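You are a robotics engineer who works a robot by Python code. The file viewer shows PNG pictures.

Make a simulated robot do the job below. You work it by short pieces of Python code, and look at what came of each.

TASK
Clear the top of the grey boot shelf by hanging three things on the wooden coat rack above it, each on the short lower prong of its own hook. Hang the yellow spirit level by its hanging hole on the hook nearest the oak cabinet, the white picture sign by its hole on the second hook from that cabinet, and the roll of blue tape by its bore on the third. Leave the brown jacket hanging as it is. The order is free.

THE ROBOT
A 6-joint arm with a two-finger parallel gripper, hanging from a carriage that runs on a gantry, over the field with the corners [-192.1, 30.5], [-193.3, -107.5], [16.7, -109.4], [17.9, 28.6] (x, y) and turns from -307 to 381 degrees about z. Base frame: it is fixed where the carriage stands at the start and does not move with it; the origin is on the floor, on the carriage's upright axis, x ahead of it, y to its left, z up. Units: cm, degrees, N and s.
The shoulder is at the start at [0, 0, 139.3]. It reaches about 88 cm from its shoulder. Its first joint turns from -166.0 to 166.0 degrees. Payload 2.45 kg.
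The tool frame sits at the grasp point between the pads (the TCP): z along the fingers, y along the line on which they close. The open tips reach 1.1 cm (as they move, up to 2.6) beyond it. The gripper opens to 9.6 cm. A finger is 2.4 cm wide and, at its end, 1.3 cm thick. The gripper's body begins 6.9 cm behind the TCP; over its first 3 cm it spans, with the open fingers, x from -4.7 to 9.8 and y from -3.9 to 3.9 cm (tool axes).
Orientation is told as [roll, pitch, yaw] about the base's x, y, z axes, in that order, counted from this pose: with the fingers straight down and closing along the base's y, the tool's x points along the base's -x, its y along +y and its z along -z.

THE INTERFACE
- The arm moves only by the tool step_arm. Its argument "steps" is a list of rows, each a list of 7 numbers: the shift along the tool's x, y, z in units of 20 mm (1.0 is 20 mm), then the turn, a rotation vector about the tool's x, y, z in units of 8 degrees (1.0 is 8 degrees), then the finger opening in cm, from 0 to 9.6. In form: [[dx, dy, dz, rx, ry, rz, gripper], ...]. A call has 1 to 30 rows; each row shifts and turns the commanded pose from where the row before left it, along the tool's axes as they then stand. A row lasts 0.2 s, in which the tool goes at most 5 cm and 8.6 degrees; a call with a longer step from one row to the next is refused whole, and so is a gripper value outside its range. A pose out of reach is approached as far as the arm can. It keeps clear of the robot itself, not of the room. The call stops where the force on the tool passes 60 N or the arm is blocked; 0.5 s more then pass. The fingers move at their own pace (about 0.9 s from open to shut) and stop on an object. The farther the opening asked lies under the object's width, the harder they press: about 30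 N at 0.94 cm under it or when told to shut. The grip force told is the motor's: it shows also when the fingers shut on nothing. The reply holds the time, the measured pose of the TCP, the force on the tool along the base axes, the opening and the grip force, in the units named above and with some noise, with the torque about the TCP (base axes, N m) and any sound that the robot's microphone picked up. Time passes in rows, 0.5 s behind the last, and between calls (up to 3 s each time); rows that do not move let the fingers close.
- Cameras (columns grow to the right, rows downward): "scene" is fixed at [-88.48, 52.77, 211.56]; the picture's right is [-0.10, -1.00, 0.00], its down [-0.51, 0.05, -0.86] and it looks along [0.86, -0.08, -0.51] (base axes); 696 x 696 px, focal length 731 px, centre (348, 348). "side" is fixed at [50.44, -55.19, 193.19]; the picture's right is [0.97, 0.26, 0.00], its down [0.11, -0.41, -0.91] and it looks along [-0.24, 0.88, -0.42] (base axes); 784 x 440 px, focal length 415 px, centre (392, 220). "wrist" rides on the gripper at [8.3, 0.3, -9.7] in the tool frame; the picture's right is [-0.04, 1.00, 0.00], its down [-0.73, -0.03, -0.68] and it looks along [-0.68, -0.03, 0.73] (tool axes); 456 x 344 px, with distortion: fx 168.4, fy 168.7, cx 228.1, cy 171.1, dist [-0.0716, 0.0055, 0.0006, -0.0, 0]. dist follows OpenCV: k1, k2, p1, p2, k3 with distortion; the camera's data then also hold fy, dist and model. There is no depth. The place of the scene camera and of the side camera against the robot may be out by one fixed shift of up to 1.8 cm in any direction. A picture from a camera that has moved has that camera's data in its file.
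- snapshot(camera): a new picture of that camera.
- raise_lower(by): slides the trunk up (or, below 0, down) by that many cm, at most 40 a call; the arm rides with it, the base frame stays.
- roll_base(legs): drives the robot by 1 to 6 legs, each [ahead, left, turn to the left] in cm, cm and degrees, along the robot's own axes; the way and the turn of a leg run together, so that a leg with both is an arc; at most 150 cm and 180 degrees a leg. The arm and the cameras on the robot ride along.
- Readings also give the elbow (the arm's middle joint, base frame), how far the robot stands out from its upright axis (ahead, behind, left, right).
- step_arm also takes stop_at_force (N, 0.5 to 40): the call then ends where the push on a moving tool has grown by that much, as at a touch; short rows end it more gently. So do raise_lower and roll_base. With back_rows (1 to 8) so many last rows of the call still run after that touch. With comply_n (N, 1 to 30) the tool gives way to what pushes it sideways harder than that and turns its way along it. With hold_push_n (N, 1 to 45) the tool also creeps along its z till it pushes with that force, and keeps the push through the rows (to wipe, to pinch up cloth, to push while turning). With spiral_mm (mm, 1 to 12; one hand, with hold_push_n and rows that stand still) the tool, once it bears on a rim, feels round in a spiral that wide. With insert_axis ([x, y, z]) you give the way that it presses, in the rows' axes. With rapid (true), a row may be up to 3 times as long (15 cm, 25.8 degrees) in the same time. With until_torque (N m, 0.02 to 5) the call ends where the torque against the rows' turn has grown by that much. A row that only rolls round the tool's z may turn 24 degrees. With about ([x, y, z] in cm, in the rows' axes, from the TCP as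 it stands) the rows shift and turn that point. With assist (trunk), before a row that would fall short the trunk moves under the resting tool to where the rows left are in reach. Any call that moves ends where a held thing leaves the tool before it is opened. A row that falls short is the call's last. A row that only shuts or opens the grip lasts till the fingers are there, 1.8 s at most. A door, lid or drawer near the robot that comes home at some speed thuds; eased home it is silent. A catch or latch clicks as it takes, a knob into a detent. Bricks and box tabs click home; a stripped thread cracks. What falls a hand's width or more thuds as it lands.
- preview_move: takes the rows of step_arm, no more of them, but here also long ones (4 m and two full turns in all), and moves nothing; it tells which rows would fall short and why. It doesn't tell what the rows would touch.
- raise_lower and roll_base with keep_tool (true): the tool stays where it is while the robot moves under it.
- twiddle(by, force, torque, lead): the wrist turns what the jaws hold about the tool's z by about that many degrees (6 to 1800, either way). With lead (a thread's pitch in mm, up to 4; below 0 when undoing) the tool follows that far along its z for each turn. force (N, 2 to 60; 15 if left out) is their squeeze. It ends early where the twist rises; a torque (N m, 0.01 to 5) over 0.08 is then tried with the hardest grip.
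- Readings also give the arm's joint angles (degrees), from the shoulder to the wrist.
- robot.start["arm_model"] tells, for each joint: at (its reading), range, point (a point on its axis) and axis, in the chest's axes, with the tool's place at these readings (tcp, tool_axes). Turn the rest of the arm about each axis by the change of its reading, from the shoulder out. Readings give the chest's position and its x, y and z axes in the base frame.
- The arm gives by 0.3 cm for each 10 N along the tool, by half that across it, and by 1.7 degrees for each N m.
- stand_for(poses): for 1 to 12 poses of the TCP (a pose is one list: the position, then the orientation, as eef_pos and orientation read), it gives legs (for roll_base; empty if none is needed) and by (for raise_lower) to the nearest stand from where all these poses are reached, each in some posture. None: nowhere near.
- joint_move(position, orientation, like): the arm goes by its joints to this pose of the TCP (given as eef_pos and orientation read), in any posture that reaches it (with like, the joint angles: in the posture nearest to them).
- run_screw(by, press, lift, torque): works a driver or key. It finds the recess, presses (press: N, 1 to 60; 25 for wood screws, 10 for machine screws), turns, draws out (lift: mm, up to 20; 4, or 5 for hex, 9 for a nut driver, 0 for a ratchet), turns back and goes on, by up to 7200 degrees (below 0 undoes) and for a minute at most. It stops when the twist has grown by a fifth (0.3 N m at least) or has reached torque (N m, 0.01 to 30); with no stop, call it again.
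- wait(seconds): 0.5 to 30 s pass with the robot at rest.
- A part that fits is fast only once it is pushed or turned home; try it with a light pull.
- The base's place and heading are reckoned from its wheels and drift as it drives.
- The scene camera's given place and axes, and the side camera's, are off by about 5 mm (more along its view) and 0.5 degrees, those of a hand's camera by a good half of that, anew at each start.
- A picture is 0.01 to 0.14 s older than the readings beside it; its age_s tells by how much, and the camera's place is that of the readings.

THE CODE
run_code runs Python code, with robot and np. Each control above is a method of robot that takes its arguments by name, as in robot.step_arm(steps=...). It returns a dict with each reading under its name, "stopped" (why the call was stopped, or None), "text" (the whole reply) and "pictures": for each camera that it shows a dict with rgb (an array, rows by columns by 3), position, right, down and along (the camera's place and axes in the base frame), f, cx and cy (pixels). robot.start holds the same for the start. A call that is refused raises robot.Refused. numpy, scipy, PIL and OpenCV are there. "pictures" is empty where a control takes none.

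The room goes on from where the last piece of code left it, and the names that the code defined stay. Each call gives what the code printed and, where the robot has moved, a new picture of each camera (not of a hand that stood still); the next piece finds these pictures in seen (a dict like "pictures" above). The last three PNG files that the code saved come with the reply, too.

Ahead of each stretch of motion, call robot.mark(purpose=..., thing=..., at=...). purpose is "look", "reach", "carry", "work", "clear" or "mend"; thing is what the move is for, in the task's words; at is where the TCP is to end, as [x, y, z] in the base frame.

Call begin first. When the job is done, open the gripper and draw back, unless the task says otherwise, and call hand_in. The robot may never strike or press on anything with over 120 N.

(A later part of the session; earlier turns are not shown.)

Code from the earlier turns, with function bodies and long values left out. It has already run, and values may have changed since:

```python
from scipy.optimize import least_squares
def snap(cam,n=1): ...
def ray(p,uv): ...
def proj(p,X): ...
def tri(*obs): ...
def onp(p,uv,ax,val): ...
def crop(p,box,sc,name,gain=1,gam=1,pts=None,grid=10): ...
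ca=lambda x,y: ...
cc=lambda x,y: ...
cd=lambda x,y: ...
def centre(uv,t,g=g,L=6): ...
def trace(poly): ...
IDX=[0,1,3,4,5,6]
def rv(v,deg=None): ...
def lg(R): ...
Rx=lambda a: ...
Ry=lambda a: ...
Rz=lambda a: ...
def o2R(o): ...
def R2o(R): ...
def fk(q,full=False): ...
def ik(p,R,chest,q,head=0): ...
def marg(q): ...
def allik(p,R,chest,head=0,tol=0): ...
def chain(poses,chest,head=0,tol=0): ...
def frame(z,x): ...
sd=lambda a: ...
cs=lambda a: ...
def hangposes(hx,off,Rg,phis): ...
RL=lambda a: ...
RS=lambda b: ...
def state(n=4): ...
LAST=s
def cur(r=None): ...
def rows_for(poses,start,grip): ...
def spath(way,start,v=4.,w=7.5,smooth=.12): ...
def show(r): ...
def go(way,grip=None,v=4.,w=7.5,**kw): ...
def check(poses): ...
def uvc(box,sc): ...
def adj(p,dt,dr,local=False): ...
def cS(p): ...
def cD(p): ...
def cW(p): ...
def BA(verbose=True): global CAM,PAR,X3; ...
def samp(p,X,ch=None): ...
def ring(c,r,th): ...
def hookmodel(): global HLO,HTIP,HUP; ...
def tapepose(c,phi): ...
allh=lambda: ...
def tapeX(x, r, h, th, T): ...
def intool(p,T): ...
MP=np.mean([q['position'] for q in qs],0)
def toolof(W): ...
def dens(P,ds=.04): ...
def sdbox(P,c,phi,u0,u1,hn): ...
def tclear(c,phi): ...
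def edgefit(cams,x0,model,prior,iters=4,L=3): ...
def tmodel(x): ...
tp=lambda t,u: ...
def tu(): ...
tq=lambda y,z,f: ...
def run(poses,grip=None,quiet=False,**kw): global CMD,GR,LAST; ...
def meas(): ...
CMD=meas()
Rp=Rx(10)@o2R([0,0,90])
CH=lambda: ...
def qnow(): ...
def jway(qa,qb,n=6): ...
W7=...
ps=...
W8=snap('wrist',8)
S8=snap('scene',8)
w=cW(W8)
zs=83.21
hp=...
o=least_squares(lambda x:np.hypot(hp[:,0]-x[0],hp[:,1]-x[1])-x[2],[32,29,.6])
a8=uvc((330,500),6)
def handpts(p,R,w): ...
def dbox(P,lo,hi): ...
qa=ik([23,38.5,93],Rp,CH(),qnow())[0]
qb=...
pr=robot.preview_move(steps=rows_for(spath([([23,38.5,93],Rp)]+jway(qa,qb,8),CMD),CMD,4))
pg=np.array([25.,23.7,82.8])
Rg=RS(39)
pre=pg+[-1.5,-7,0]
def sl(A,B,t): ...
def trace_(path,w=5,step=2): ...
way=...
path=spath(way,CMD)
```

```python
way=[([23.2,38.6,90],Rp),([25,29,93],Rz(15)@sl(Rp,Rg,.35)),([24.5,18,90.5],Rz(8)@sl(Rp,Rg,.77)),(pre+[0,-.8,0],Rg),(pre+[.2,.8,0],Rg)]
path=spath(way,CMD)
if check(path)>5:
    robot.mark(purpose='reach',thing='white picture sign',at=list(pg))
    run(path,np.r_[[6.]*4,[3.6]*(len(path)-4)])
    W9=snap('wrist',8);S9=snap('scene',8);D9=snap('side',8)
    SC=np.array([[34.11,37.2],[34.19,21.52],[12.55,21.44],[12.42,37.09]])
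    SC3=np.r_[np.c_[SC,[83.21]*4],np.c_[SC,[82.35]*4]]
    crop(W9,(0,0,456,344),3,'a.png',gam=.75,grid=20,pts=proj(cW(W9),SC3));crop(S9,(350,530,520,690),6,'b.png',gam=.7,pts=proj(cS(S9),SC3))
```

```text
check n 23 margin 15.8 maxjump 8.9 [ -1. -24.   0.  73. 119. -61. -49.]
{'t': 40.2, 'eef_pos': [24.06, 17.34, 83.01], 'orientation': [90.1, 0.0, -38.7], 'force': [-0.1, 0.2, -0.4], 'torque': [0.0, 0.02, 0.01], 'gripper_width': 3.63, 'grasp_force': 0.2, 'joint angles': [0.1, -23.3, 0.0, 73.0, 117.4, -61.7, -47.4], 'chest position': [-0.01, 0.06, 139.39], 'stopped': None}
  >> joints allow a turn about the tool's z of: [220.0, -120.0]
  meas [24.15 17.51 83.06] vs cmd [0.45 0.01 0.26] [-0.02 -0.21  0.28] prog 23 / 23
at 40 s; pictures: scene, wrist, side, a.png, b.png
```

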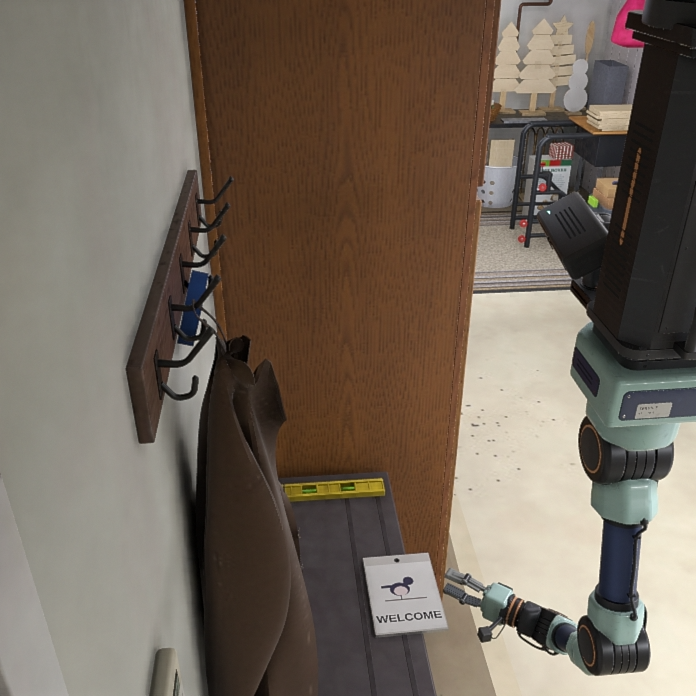

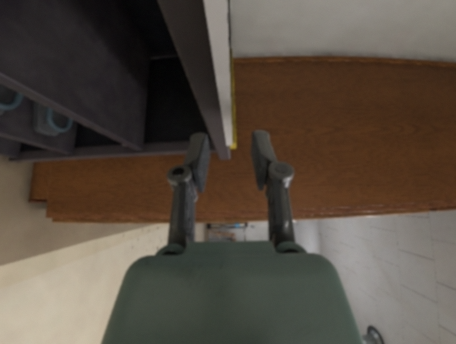

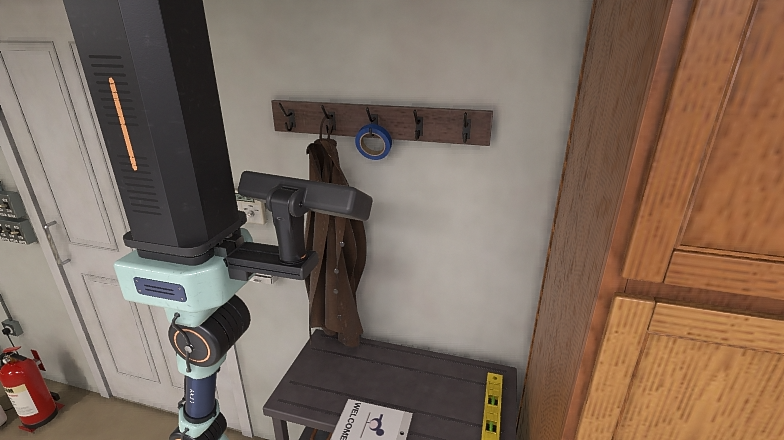

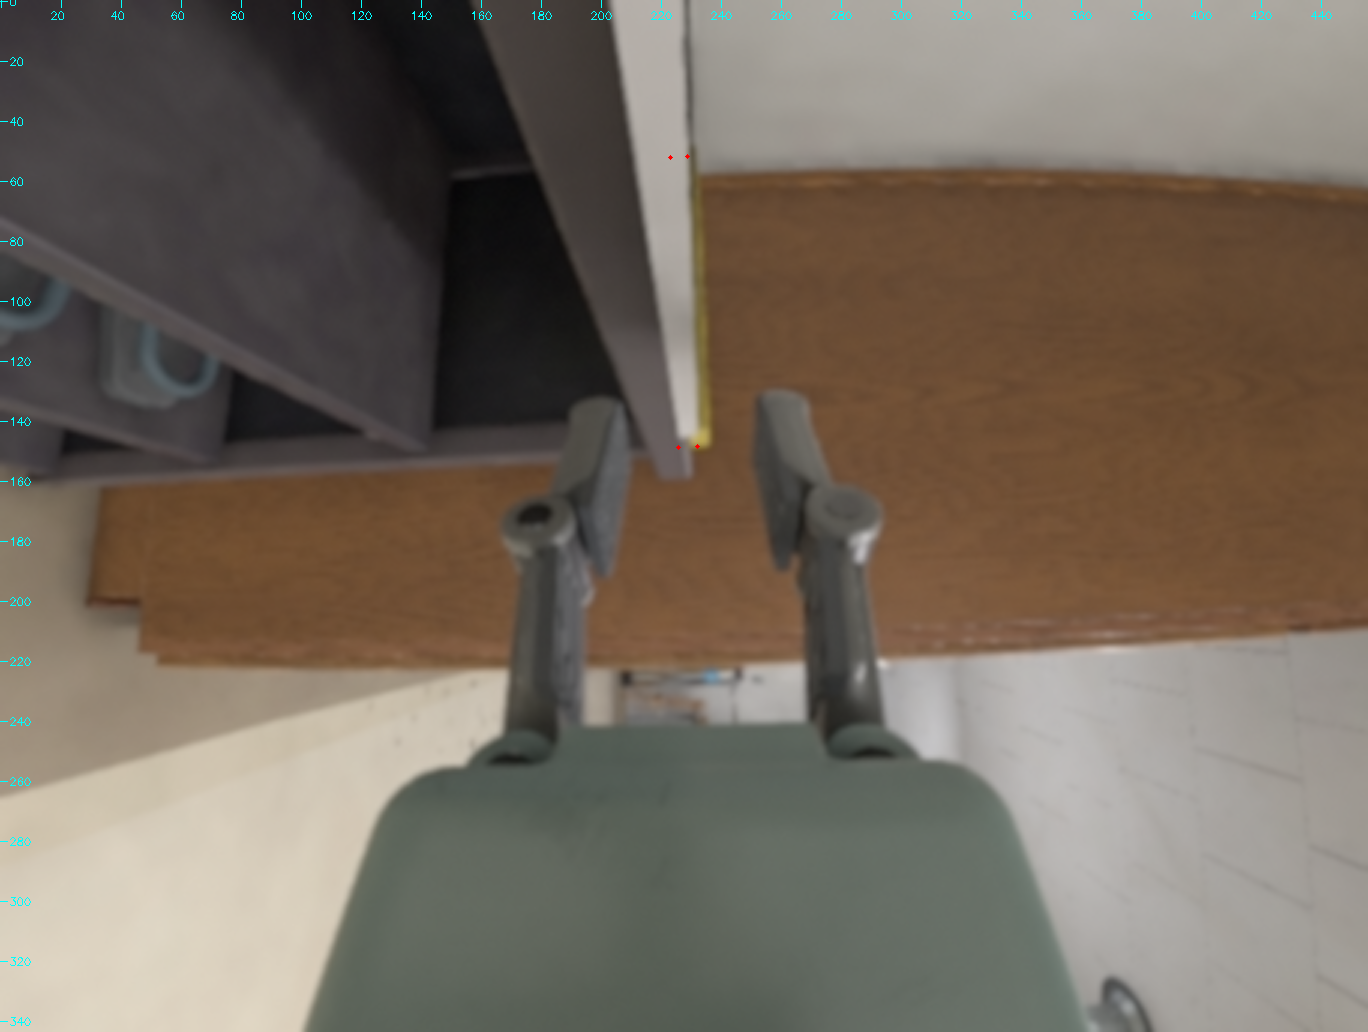

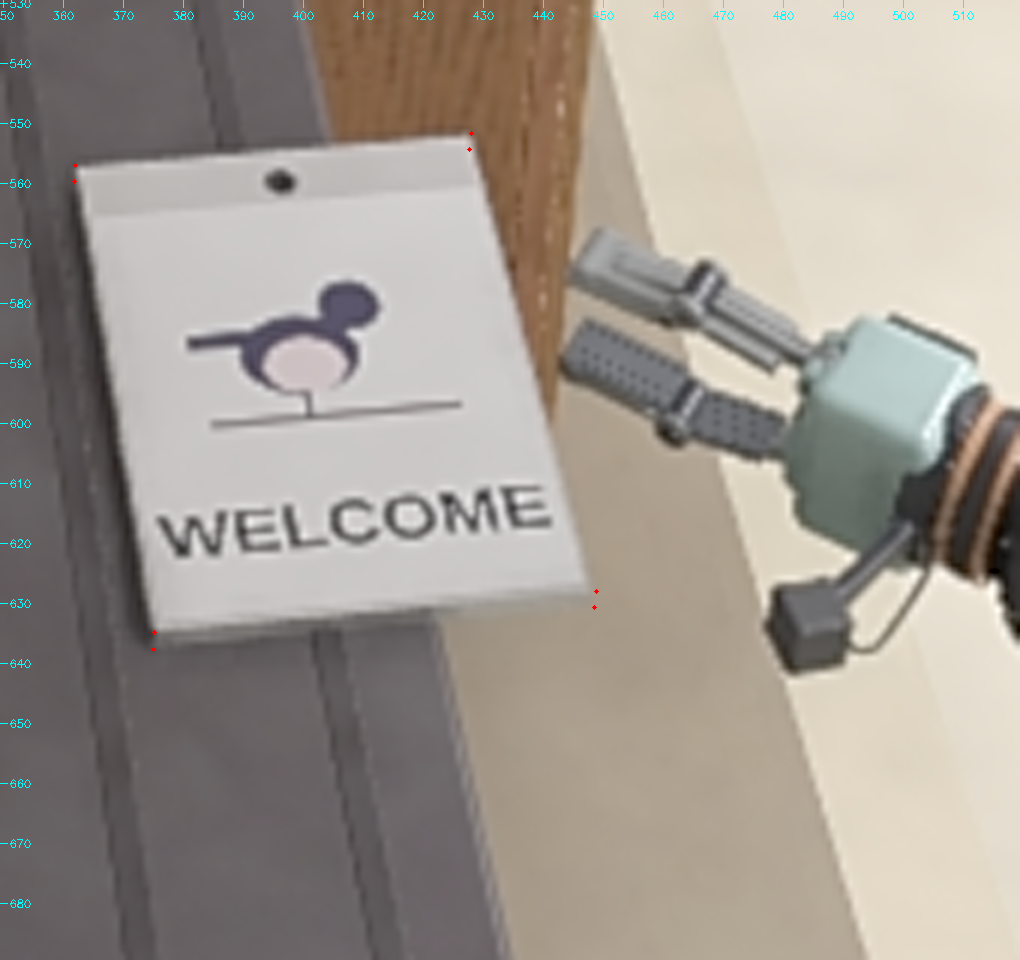

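```python
a9=uvc((350,530),6);T9=toolof(W9)
print('cam',cW(W9)['position'])
for xy in[(779,584),(828,580),(841,627),(790,632)]:X=onp(cS(S9),a9(*xy),2,84.6);print(X,T9[1].T@(X-T9[0]))
print(proj(cW(W9),[X3['lv2'],X3['lv3'],X3['shc']]))
pts=[T9[0]+T9[1]@np.array(v) for v in[(1.1,3.2,-1.9),(1.1,-3.2,-1.9),(1.2,-1.8,2.6),(-1.2,-1.8,2.6),MP]]
crop(S9,(435,560,520,650),11,'a.png',gam=.7,pts=proj(cS(S9),pts));crop(W9,(180,110,290,190),10,'b.png',gam=.6,pts=proj(cW(W9),np.r_[SC3,[X3['lv2'],X3['lv3'],X3['lv1'],X3['shc']]]))
```

```text
cam [11.67 15.09 83.3 ]
[11.11 15.42 84.6 ] [ 8.86  1.59 -9.78]
[11.1  13.68 84.6 ] [  7.78   1.59 -11.15]
[ 9.16 13.76 84.6 ] [  9.35   1.59 -12.3 ]
[ 9.14 15.56 84.6 ] [ 10.49   1.59 -10.91]
[[236.22 144.28]
 [230.1  144.57]
 [229.94 159.26]]
at 40 s; pictures: a.png, b.png
```

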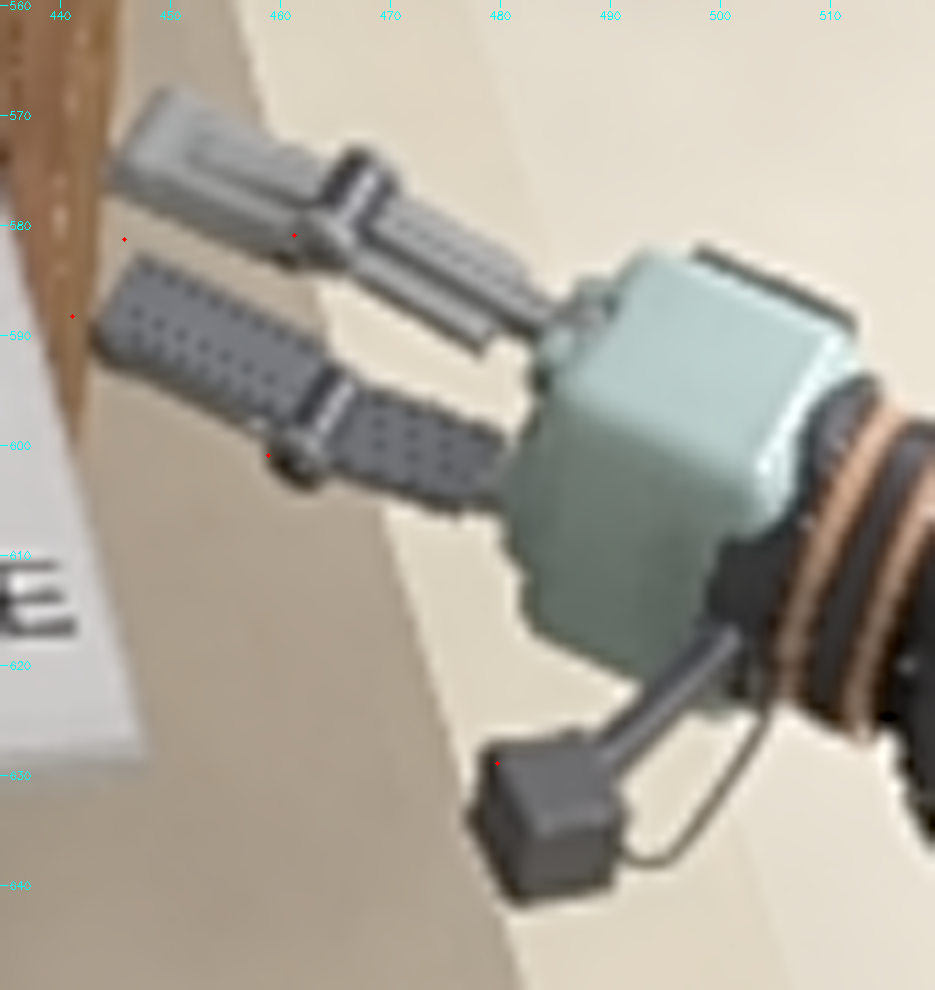

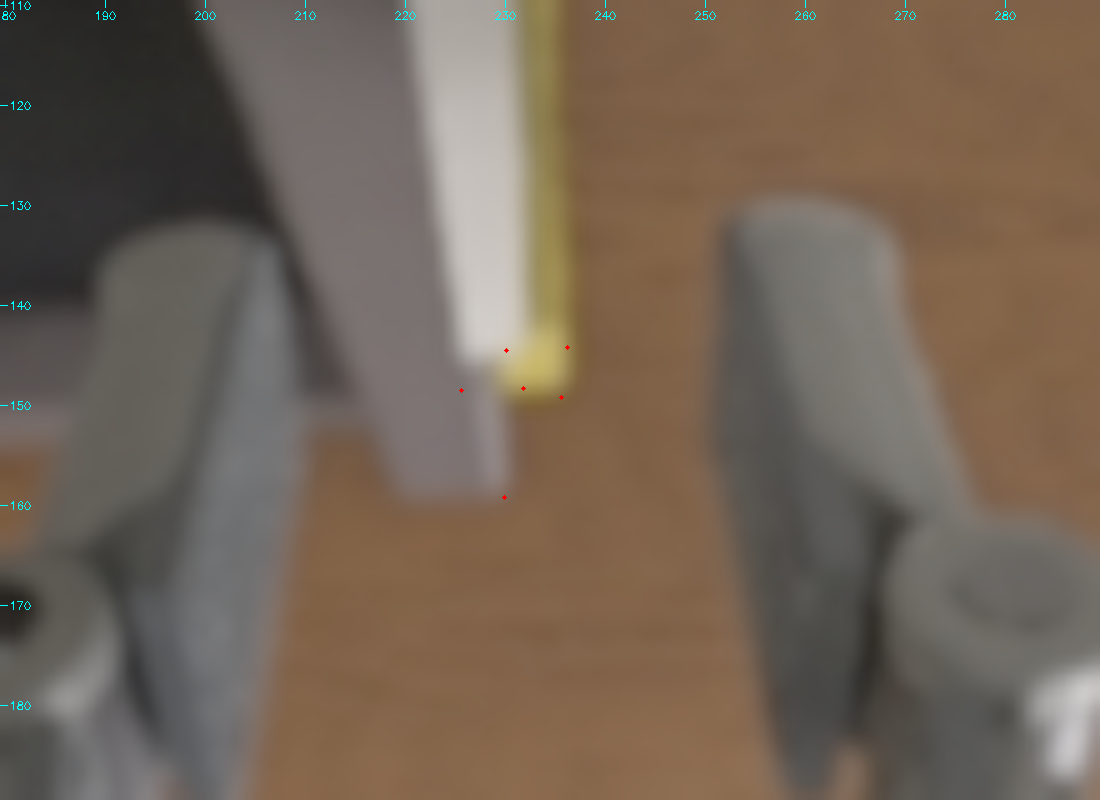

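```python
for ch in([12,10,139.4],[14,8,139.4],[14,11,139.4],[10,14,139.4]):
    r=chain(hangposes(27.25,[5.6,-8.4,0],Rz(90)@RS(30),range(15,86,10)),np.array(ch),tol=15);print(ch,round(r[0][0]),r[0][1][0].round(),r[0][1][-1].round())
Rg=RS(30);pg=np.array([23.7,23.95,82.6])
path=spath([(pg,Rg)],CMD,v=1.2)
if check(path)>5:
    r=run(path,stop_at_force=4)
    W10=snap('wrist',8);S10=snap('scene',8);T10=toolof(W10)
    crop(W10,(100,0,360,260),4,'a.png',gam=.7,grid=20,pts=proj(cW(W10),SC3));crop(S10,(350,530,520,690),6,'b.png',gam=.7,pts=proj(cS(S10),SC3))
```

```text
[12, 10, 139.4] -99 [-41.  79.   0.  73. 111. -93.  51.] [ -53.   89.    0.    9.  129. -114.  -58.]
[14, 8, 139.4] -99 [-44.  79.   0.  74. 109. -91.  51.] [ -55.   91.    0.    5.  127. -114.  -61.]
[14, 11, 139.4] 11 [-41.  77.   0.  80. 111. -91.  55.] [ -54.   77.    0.   36.  132. -104.  -47.]
[10, 14, 139.4] 8 [-36.  78.   0.  76. 116. -94.  54.] [ -50.   77.    0.   35.  134. -107.  -44.]
check n 8 margin 36.5 maxjump 3.6 [-20. -18.   0.  69. 127. -53. -52.]
{'t': 43.4, 'eef_pos': [24.09, 23.83, 82.86], 'orientation': [89.9, -0.1, -29.7], 'force': [-0.2, -1.0, 0.0], 'torque': [0.0, 0.01, 0.02], 'gripper_width': 3.63, 'grasp_force': 0.1, 'joint angles': [-19.4, -18.5, 0.0, 70.0, 125.7, -53.7, -50.6], 'chest position': [0.0, 0.06, 139.39], 'stopped': None}
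  >> joints allow a turn about the tool's z of: [220.0, -120.0]
  meas [24.04 23.9  82.92] vs cmd [ 0.34 -0.05  0.32] [-0.24 -0.22  0.3 ] prog 8 / 8
at 43 s; pictures: scene, wrist, side, a.png, b.png
```

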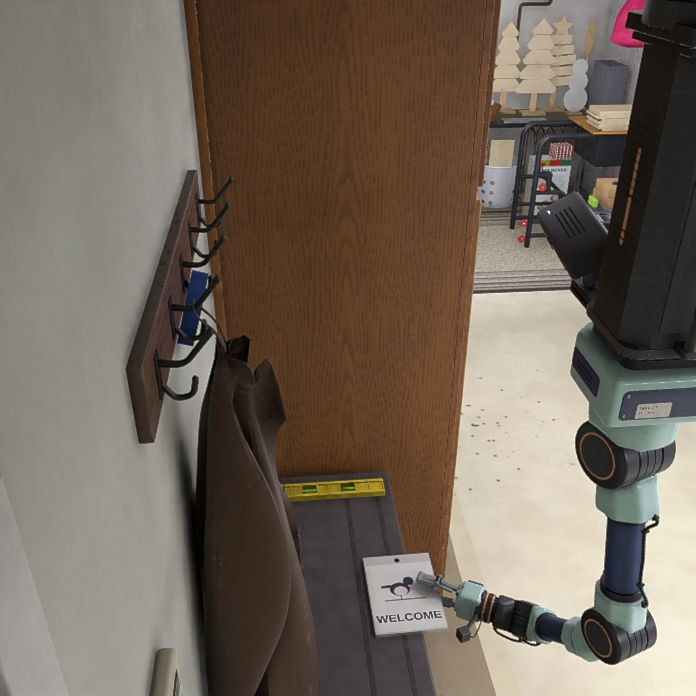

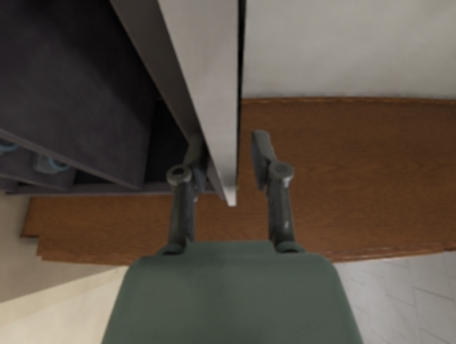

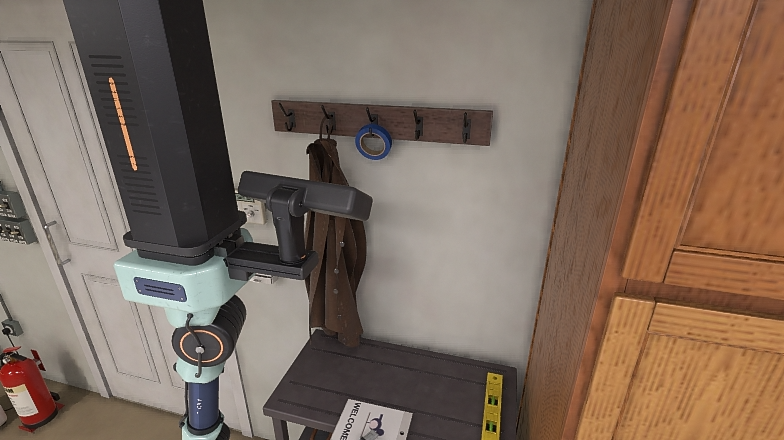

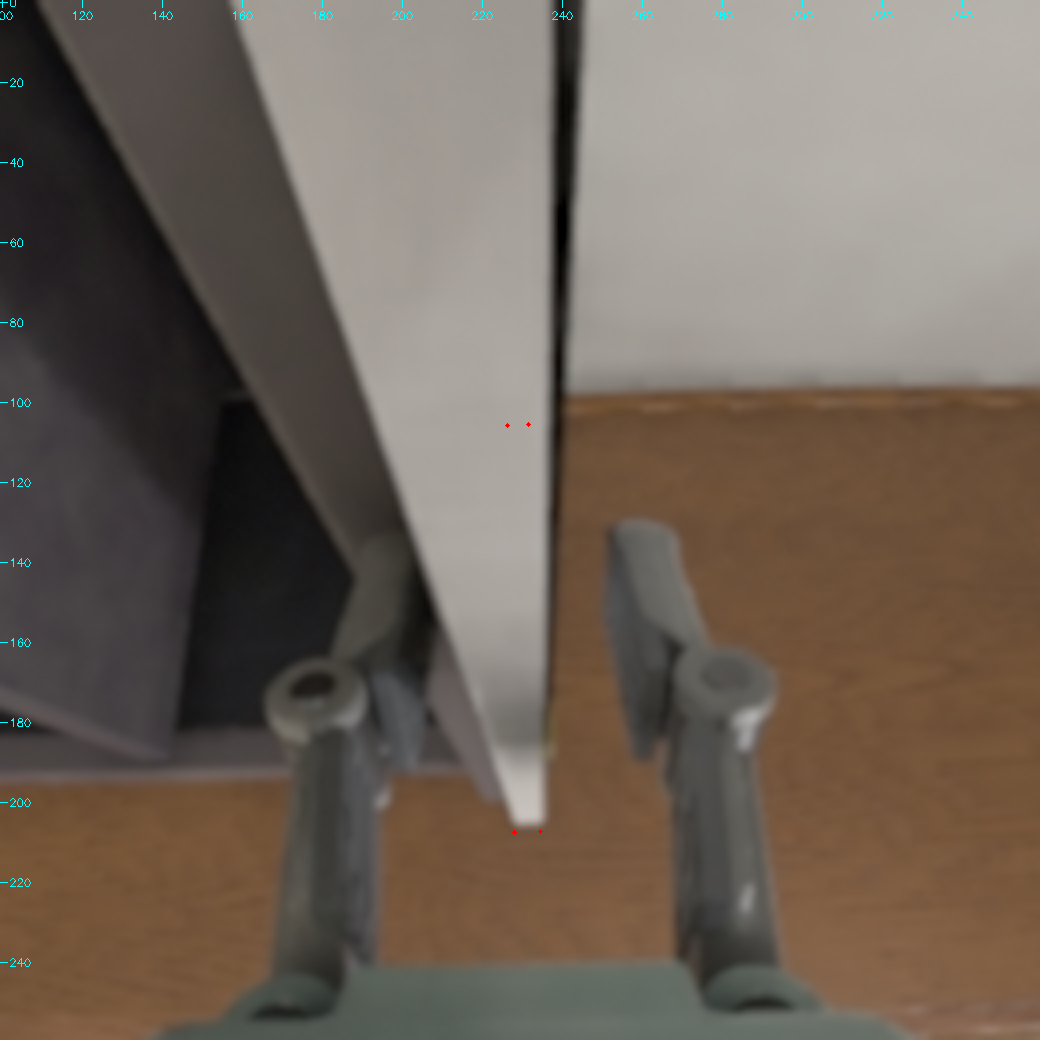

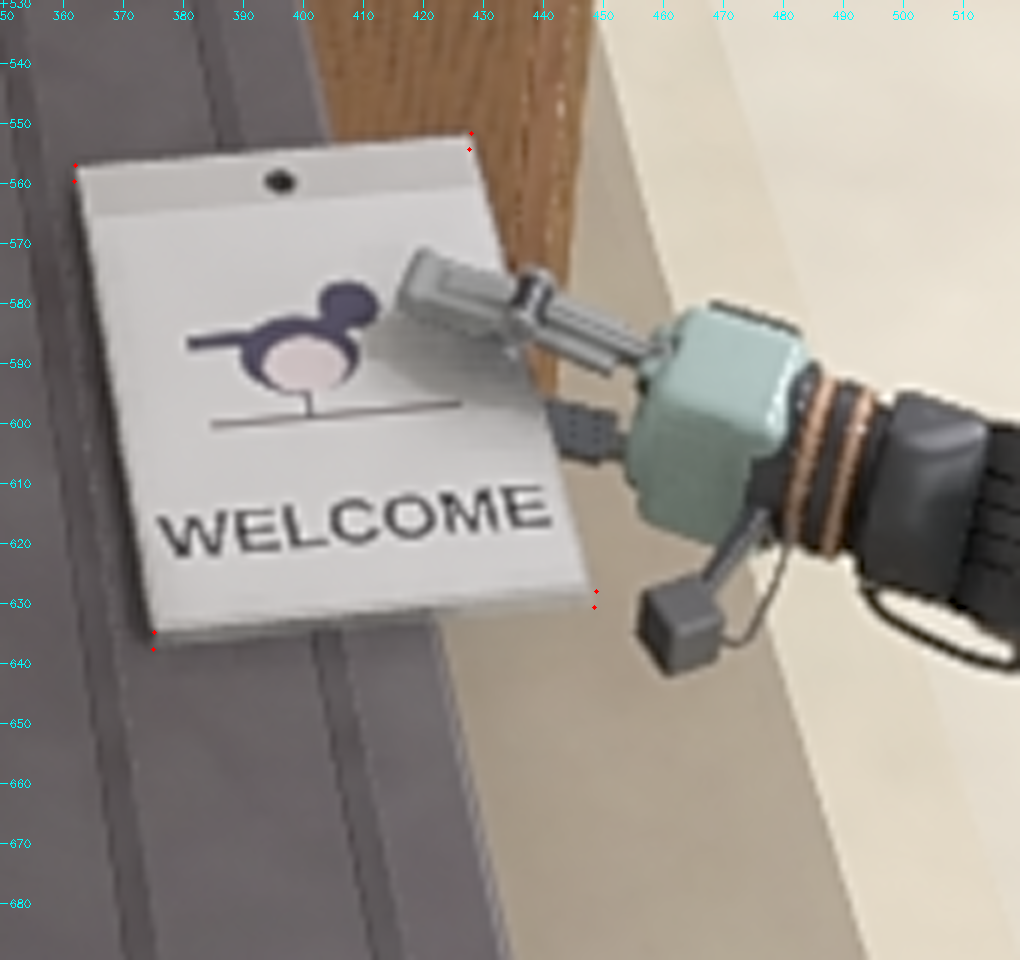

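```python
from scipy import ndimage as ndi
import heapq
YS=np.arange(-3.5,3.2,.05);ZS=np.arange(-3.2,4.,.05);FS=np.arange(-5,90.1,2.5)
Lc=dens(HLO[:,1:],.1);Uc=dens(HUP[:,1:],.1)
def cspace(rh,top,hn):
    Y,Z=np.meshgrid(YS,ZS,indexing='ij');out=np.zeros((len(YS),len(ZS),len(FS)),np.float32)
    P=np.r_[Lc,Uc];rad=np.r_[[.35]*len(Lc),[.37]*len(Uc)].astype(np.float32)
    dy=(P[:,0]-Y[...,None]).astype(np.float32);dz=(P[:,1]-Z[...,None]).astype(np.float32)
    for k,f in enumerate(FS):
        c_,s_=np.float32(cs(f)),np.float32(sd(f));u=dy*c_+dz*s_;b=np.abs(dz*c_-dy*s_)-hn;m=None
        for u0,u1 in((rh,top),(-20,-rh)):
            a=np.abs(u-(u0+u1)/2)-(u1-u0)/2
            d=(np.hypot(np.maximum(a,0),np.maximum(b,0))+np.minimum(np.maximum(a,b),0)-rad).min(-1);m=d if m is None else np.minimum(m,d)
        out[...,k]=np.minimum(m,3.95-(Y+top*c_+hn*abs(s_)))
    return out
ix=lambda y,z,f:(int(round((y-YS[0])/.05)),int(round((z-ZS[0])/.05)),int(round((f-FS[0])/2.5)))
def bottleneck(Cs,a,b):
    lo_,hi=-.5,.5
    for i in range(9):
        m=(lo_+hi)/2;l,_=ndi.label(Cs>m,np.ones((3,3,3)))
        if l[a] and l[a]==l[b]:lo_=m
        else:hi=m
    return lo_
def plan(Cs,a,b,cmin):
    N=[(i,j,k) for i in(-1,0,1) for j in(-1,0,1) for k in(-1,0,1) if(i,j,k)!=(0,0,0)];Ln=[np.sqrt(i*i+j*j+k*k) for i,j,k in N]
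    D={a:0};pa={};h=[(0,a)];sh=Cs.shape
    while h:
        d,n=heapq.heappop(h)
        if n==b:break
        if d>D[n]:continue
        for o,l in zip(N,Ln):
            m=(n[0]+o[0],n[1]+o[1],n[2]+o[2])
            if not(0<=m[0]<sh[0] and 0<=m[1]<sh[1] and 0<=m[2]<sh[2]):continue
            c=Cs[m]
            if c<=cmin or c>1.0:continue
            e=d+l*(1+.15/(c-cmin+.03)**2)
            if e<D.get(m,1e18):D[m]=e;pa[m]=n;heapq.heappush(h,(e,m))
    P=[b]
    while P[-1]!=a:P.append(pa[P[-1]])
    return np.array([(YS[i],ZS[j],FS[k],Cs[i,j,k]) for i,j,k in P])
import time;t0=time.time()
CS=cspace(.66,1.67,.46);a=ix(1.45,-2.45,75);b=ix(-2.,1.2,15);print(CS[a],CS[b]);bn=bottleneck(CS,a,b);print('sign',bn,time.time()-t0)
PS=plan(CS,a,b,bn-.06);print(PS[::6],time.time()-t0)
CL=cspace(.66,2.05,.9);print('level',bottleneck(CL,a,ix(-3.4,1.,20)),CL[a])
```

```text
0.19029525 0.7635131
sign 0.189453125 1.9116873741149902
[[-2.    1.2  15.    0.76]
 [-1.7   1.25  5.    0.58]
 [-1.4   1.25  2.5   0.47]
 [-1.1   1.25 -2.5   0.39]
 [-0.8   1.25 -5.    0.35]
 [-0.5   1.2  -5.    0.31]
 [-0.2   1.1  -5.    0.35]
 [-0.    0.8   0.    0.39]
 [-0.    0.5   0.    0.31]
 [-0.    0.2   5.    0.29]
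 [-0.   -0.1  10.    0.29]
 [ 0.05 -0.4  10.    0.28]
 [ 0.15 -0.7  12.5   0.27]
 [ 0.2  -1.   12.5   0.29]
 [ 0.3  -1.3  17.5   0.25]
 [ 0.4  -1.6  25.    0.25]
 [ 0.6  -1.9  40.    0.22]
 [ 0.85 -2.15 55.    0.22]
 [ 1.15 -2.3  67.5   0.25]
 [ 1.45 -2.45 75.    0.19]] 2.60986328125
level -0.05859375 -0.057071358
at 43 s; pictures: none, as the robot has not moved
```

```python
r=run([CMD],0.0);W11=snap('wrist',8);S11=snap('scene',8);T11=toolof(W11)
crop(W11,(100,0,360,260),4,'a.png',gam=.7,grid=20,pts=proj(cW(W11),SC3));crop(S11,(350,530,520,690),6,'b.png',gam=.7,pts=proj(cS(S11),SC3))
def bestat(Cs,f):
    k=ix(0,0,f)[2];sub=Cs[:,:,k].copy();sub[YS<.5]=-9;sub[:,ZS>-1.5]=-9;i,j=np.unravel_index(sub.argmax(),sub.shape);return(int(i),int(j),k)
for rh,top,hn in[(.66,2.05,.9),(.66,1.7,.9),(.75,2.05,.9),(.66,2.05,.6)]:
    CL=cspace(rh,top,hn);a=bestat(CL,75);print(rh,top,hn,CL[a],bottleneck(CL,a,ix(-3.4,1.,0)))
Rh=Rz(89.2)@RS(30);SHIFT=np.array([14.,12,0])
ppre=HTIP[2]+[5.9,-8.4-6.5,1.0]
way=[(CMD[0]+[0,-.5,8],Rg),([24,29,115],Rz(30)@Rg),([21,35,148],Rz(75)@Rg),(ppre-SHIFT,Rh)]
path=spath(way,CMD,v=3.6,w=6);check(path);trace_(path,1,3)
for ch in([14,12,139.4],):
    r=chain(hangposes(27.25,[5.9,-8.4,0],Rh,range(-5,86,10)),np.array(ch),tol=15);print(ch,round(r[0][0]),r[0][1].round())
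print(robot.preview_move(steps=rows_for(path[1::2]+path[-1:],CMD,0))['text'])
```

```text
{'t': 44.2, 'eef_pos': [24.07, 23.82, 82.83], 'orientation': [89.9, -0.1, -29.7], 'force': [0.2, -0.2, -0.7], 'torque': [-0.01, 0.02, 0.0], 'gripper_width': 0.77, 'grasp_force': 29.5, 'joint angles': [-19.4, -18.5, 0.0, 70.0, 125.7, -53.8, -50.6], 'chest position': [-0.01, 0.06, 139.38], 'stopped': None}
  >> mean force: [-0.04, 0.08, -0.1]
  >> joints allow a turn about the tool's z of: [220.0, -120.0]
  meas [24.02 23.89 82.9 ] vs cmd [ 0.32 -0.06  0.3 ] [-0.21 -0.19  0.29] prog 1 / 1
0.66 2.05 0.9 0.09610832 0.046875
0.66 1.7 0.9 0.09610829 0.0546875
0.75 2.05 0.9 0.1635268 0.109375
0.66 2.05 0.6 0.23320082 0.146484375
check n 26 margin 13.7 maxjump 10.5 [-33.  81.   0.  86. 115. -95.  79.]
0 [23.7 23.9 83.5] [0.5  0.87 0.  ] [-20. -20.  73. 126. -52. -50.] 0.0 0.0
3 [23.7 24.1 93.2] [ 0.45  0.89 -0.  ] [-17. -28.  99. 107. -49. -25.] 0.0 6.6
6 [ 23.9  26.4 103.6] [0.24 0.97 0.  ] [-15. -25. 118.  88. -61.   3.] 0.0 16.5
9 [ 23.9  28.8 114.1] [0.02 1.   0.  ] [-16. -13. 129.  83. -75.  27.] 0.0 27.0
12 [ 23.1  30.7 124.5] [-0.22  0.97  0.  ] [-18.   5. 133.  86. -87.  48.] 0.0 37.4
15 [ 22.2  32.6 134.9] [-0.46  0.89 -0.  ] [-22.  25. 129.  95. -92.  65.] 0.0 47.1
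18 [ 21.2  34.5 145.5] [-0.66  0.75 -0.  ] [-26.  46. 117. 104. -94.  74.] 0.0 57.3
21 [ 20.2  35.7 156.1] [-0.78  0.63  0.  ] [-30.  64. 104. 111. -94.  79.] 0.0 67.9
24 [ 19.2  36.5 165.7] [-0.85  0.52 -0.  ] [-33.  80.  88. 115. -95.  79.] 0.0 77.5
25 [ 19.2  36.6 166.6] [-0.86  0.51 -0.  ] [-33.  81.  86. 115. -95.  79.] 0.0 78.4
[14, 12, 139.4] 13 [[ -40.   87.    0.   73.  108.  -99.   75.]
 [ -40.   81.    0.   79.  109.  -94.   67.]
 [ -40.   76.    0.   82.  111.  -90.   57.]
 [ -41.   72.    0.   84.  114.  -87.   45.]
 [ -43.   68.    0.   83.  116.  -85.   32.]
 [ -45.   65.    0.   80.  120.  -84.   18.]
 [ -47.   65.    0.   75.  124.  -85.    3.]
 [ -49.   65.    0.   68.  128.  -89.  -12.]
 [ -51.   68.    0.   57.  131.  -94.  -28.]
 [ -53.   74.    0.   42.  133. -102.  -44.]]
every row is in reach
at 44 s; pictures: scene, wrist, side, a.png, b.png
```

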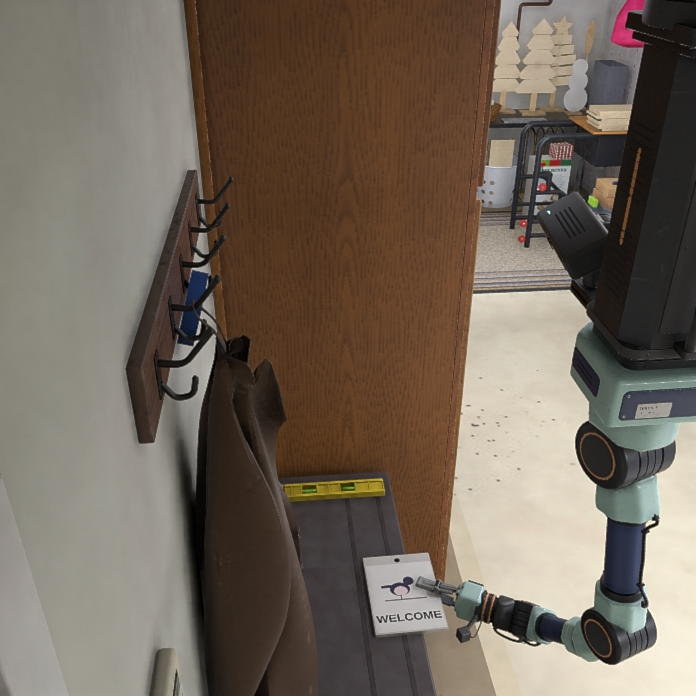

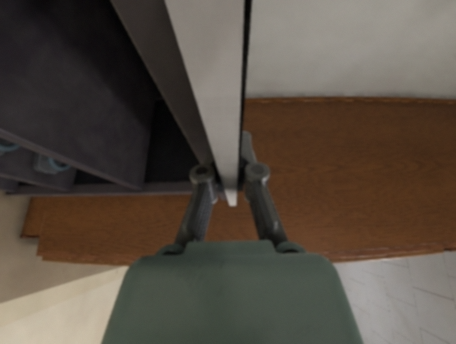

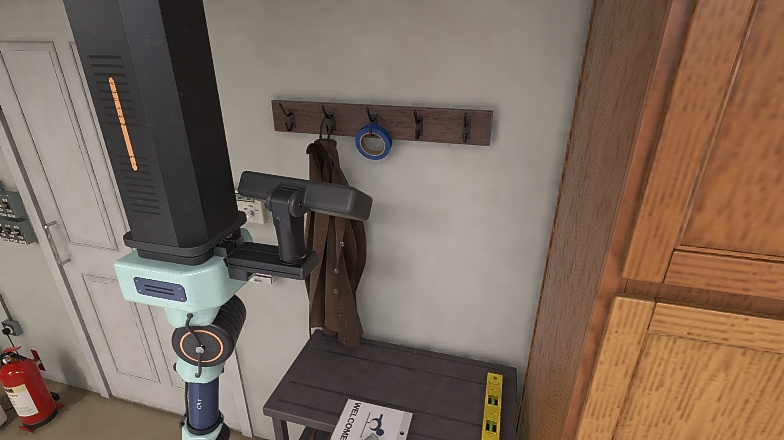

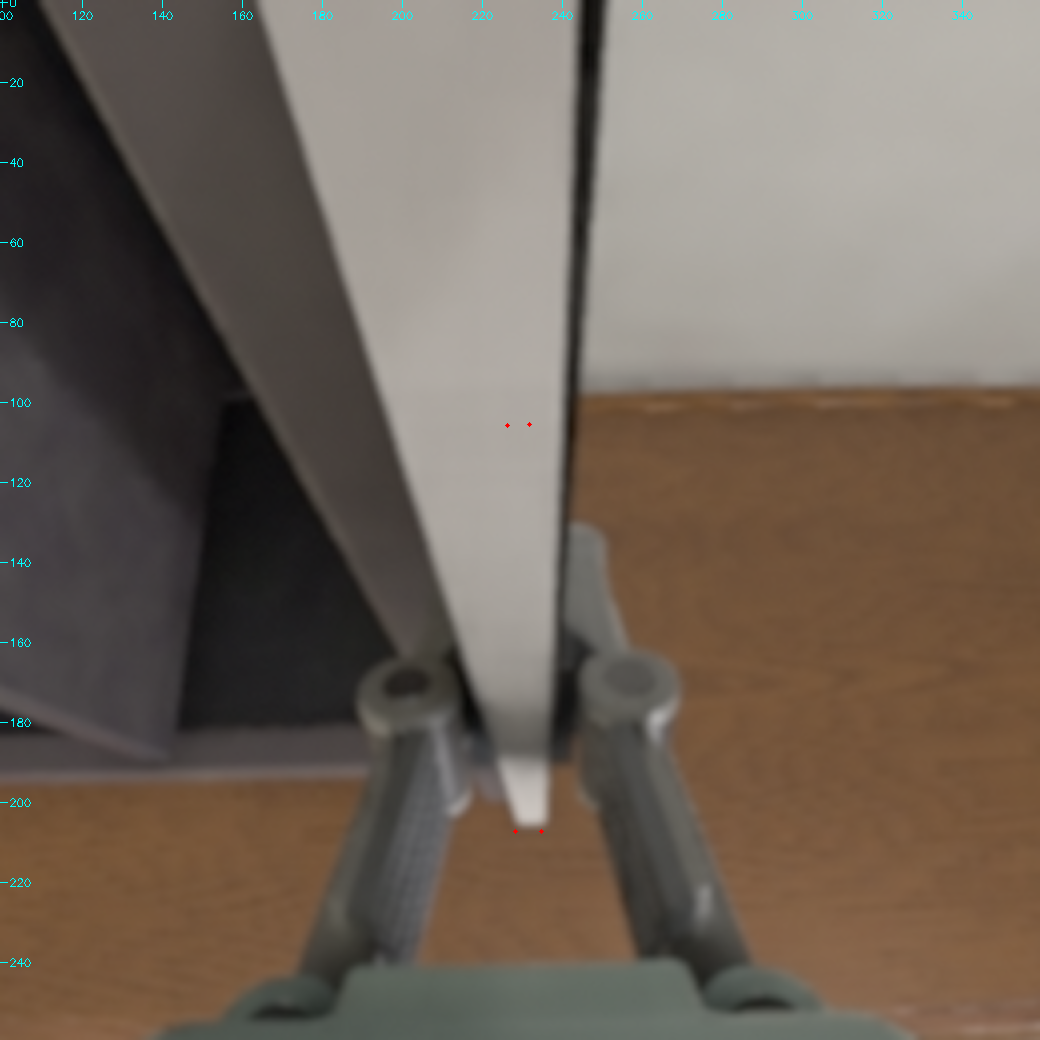

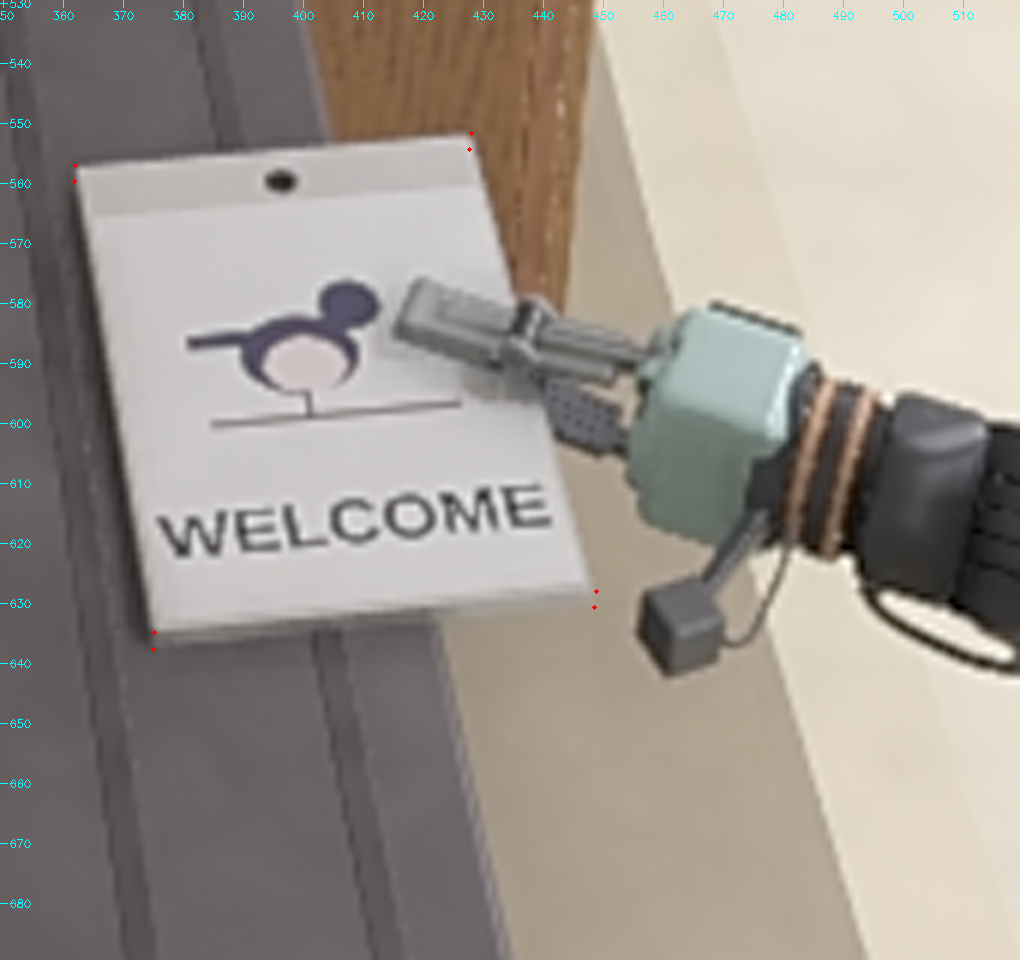

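```python
robot.mark(purpose='carry',thing='white picture sign',at=list(HTIP[2]+[0,1.45,-2.4]+Rx(75)@[5.9,-8.4,0]))
r=run(path)
if not r['stopped'] and r['gripper_width']>.5:
    b0=CH();r=robot.roll_base(legs=[[14,12,0]]);LAST=r;show(r);print(r['robot x, y, heading'])
    print(CMD[0]+CH()-b0,meas()[0]);CMD=meas()
W12=snap('wrist',16);S12=snap('scene',16);D12=snap('side',16);T12=toolof(W12)
crop(W12,(0,0,456,344),3,'a.png',gam=.7,grid=20,pts=proj(cW(W12),allh()));crop(S12,(170,170,400,310),5,'b.png',gam=.7);crop(D12,(360,90,540,190),7,'c.png',gam=.7)
```

```text
{'t': 49.9, 'eef_pos': [19.15, 36.31, 166.84], 'orientation': [90.1, 0.0, 59.3], 'force': [0.2, -0.6, -2.3], 'torque': [0.04, -0.04, 0.0], 'gripper_width': 0.77, 'grasp_force': 30.1, 'joint angles': [-33.3, 81.8, 0.0, 85.6, 115.5, -95.5, 78.7], 'chest position': [-0.01, 0.05, 139.38], 'stopped': None}
  >> joints allow a turn about the tool's z of: [90.0, -250.0]
  meas [ 19.24  36.48 166.94] vs cmd [ 0.09 -0.13  0.33] [ 0.14 -0.15  0.02] prog 26 / 26
{'t': 51.5, 'eef_pos': [32.94, 48.38, 166.72], 'orientation': [90.1, 0.0, 59.3], 'force': [-0.1, -0.5, -1.5], 'torque': [-0.02, -0.07, 0.02], 'gripper_width': 0.77, 'grasp_force': 29.9, 'joint angles': [-33.2, 81.8, 0.0, 85.6, 115.5, -95.5, 78.6], 'chest position': [13.73, 11.95, 139.36], 'stopped': None}
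[13.93, 12.05, 0.3]
[ 32.89  48.51 166.59] [ 32.89  48.33 166.92]
at 52 s; pictures: scene, wrist, side, a.png, b.png, c.png
```

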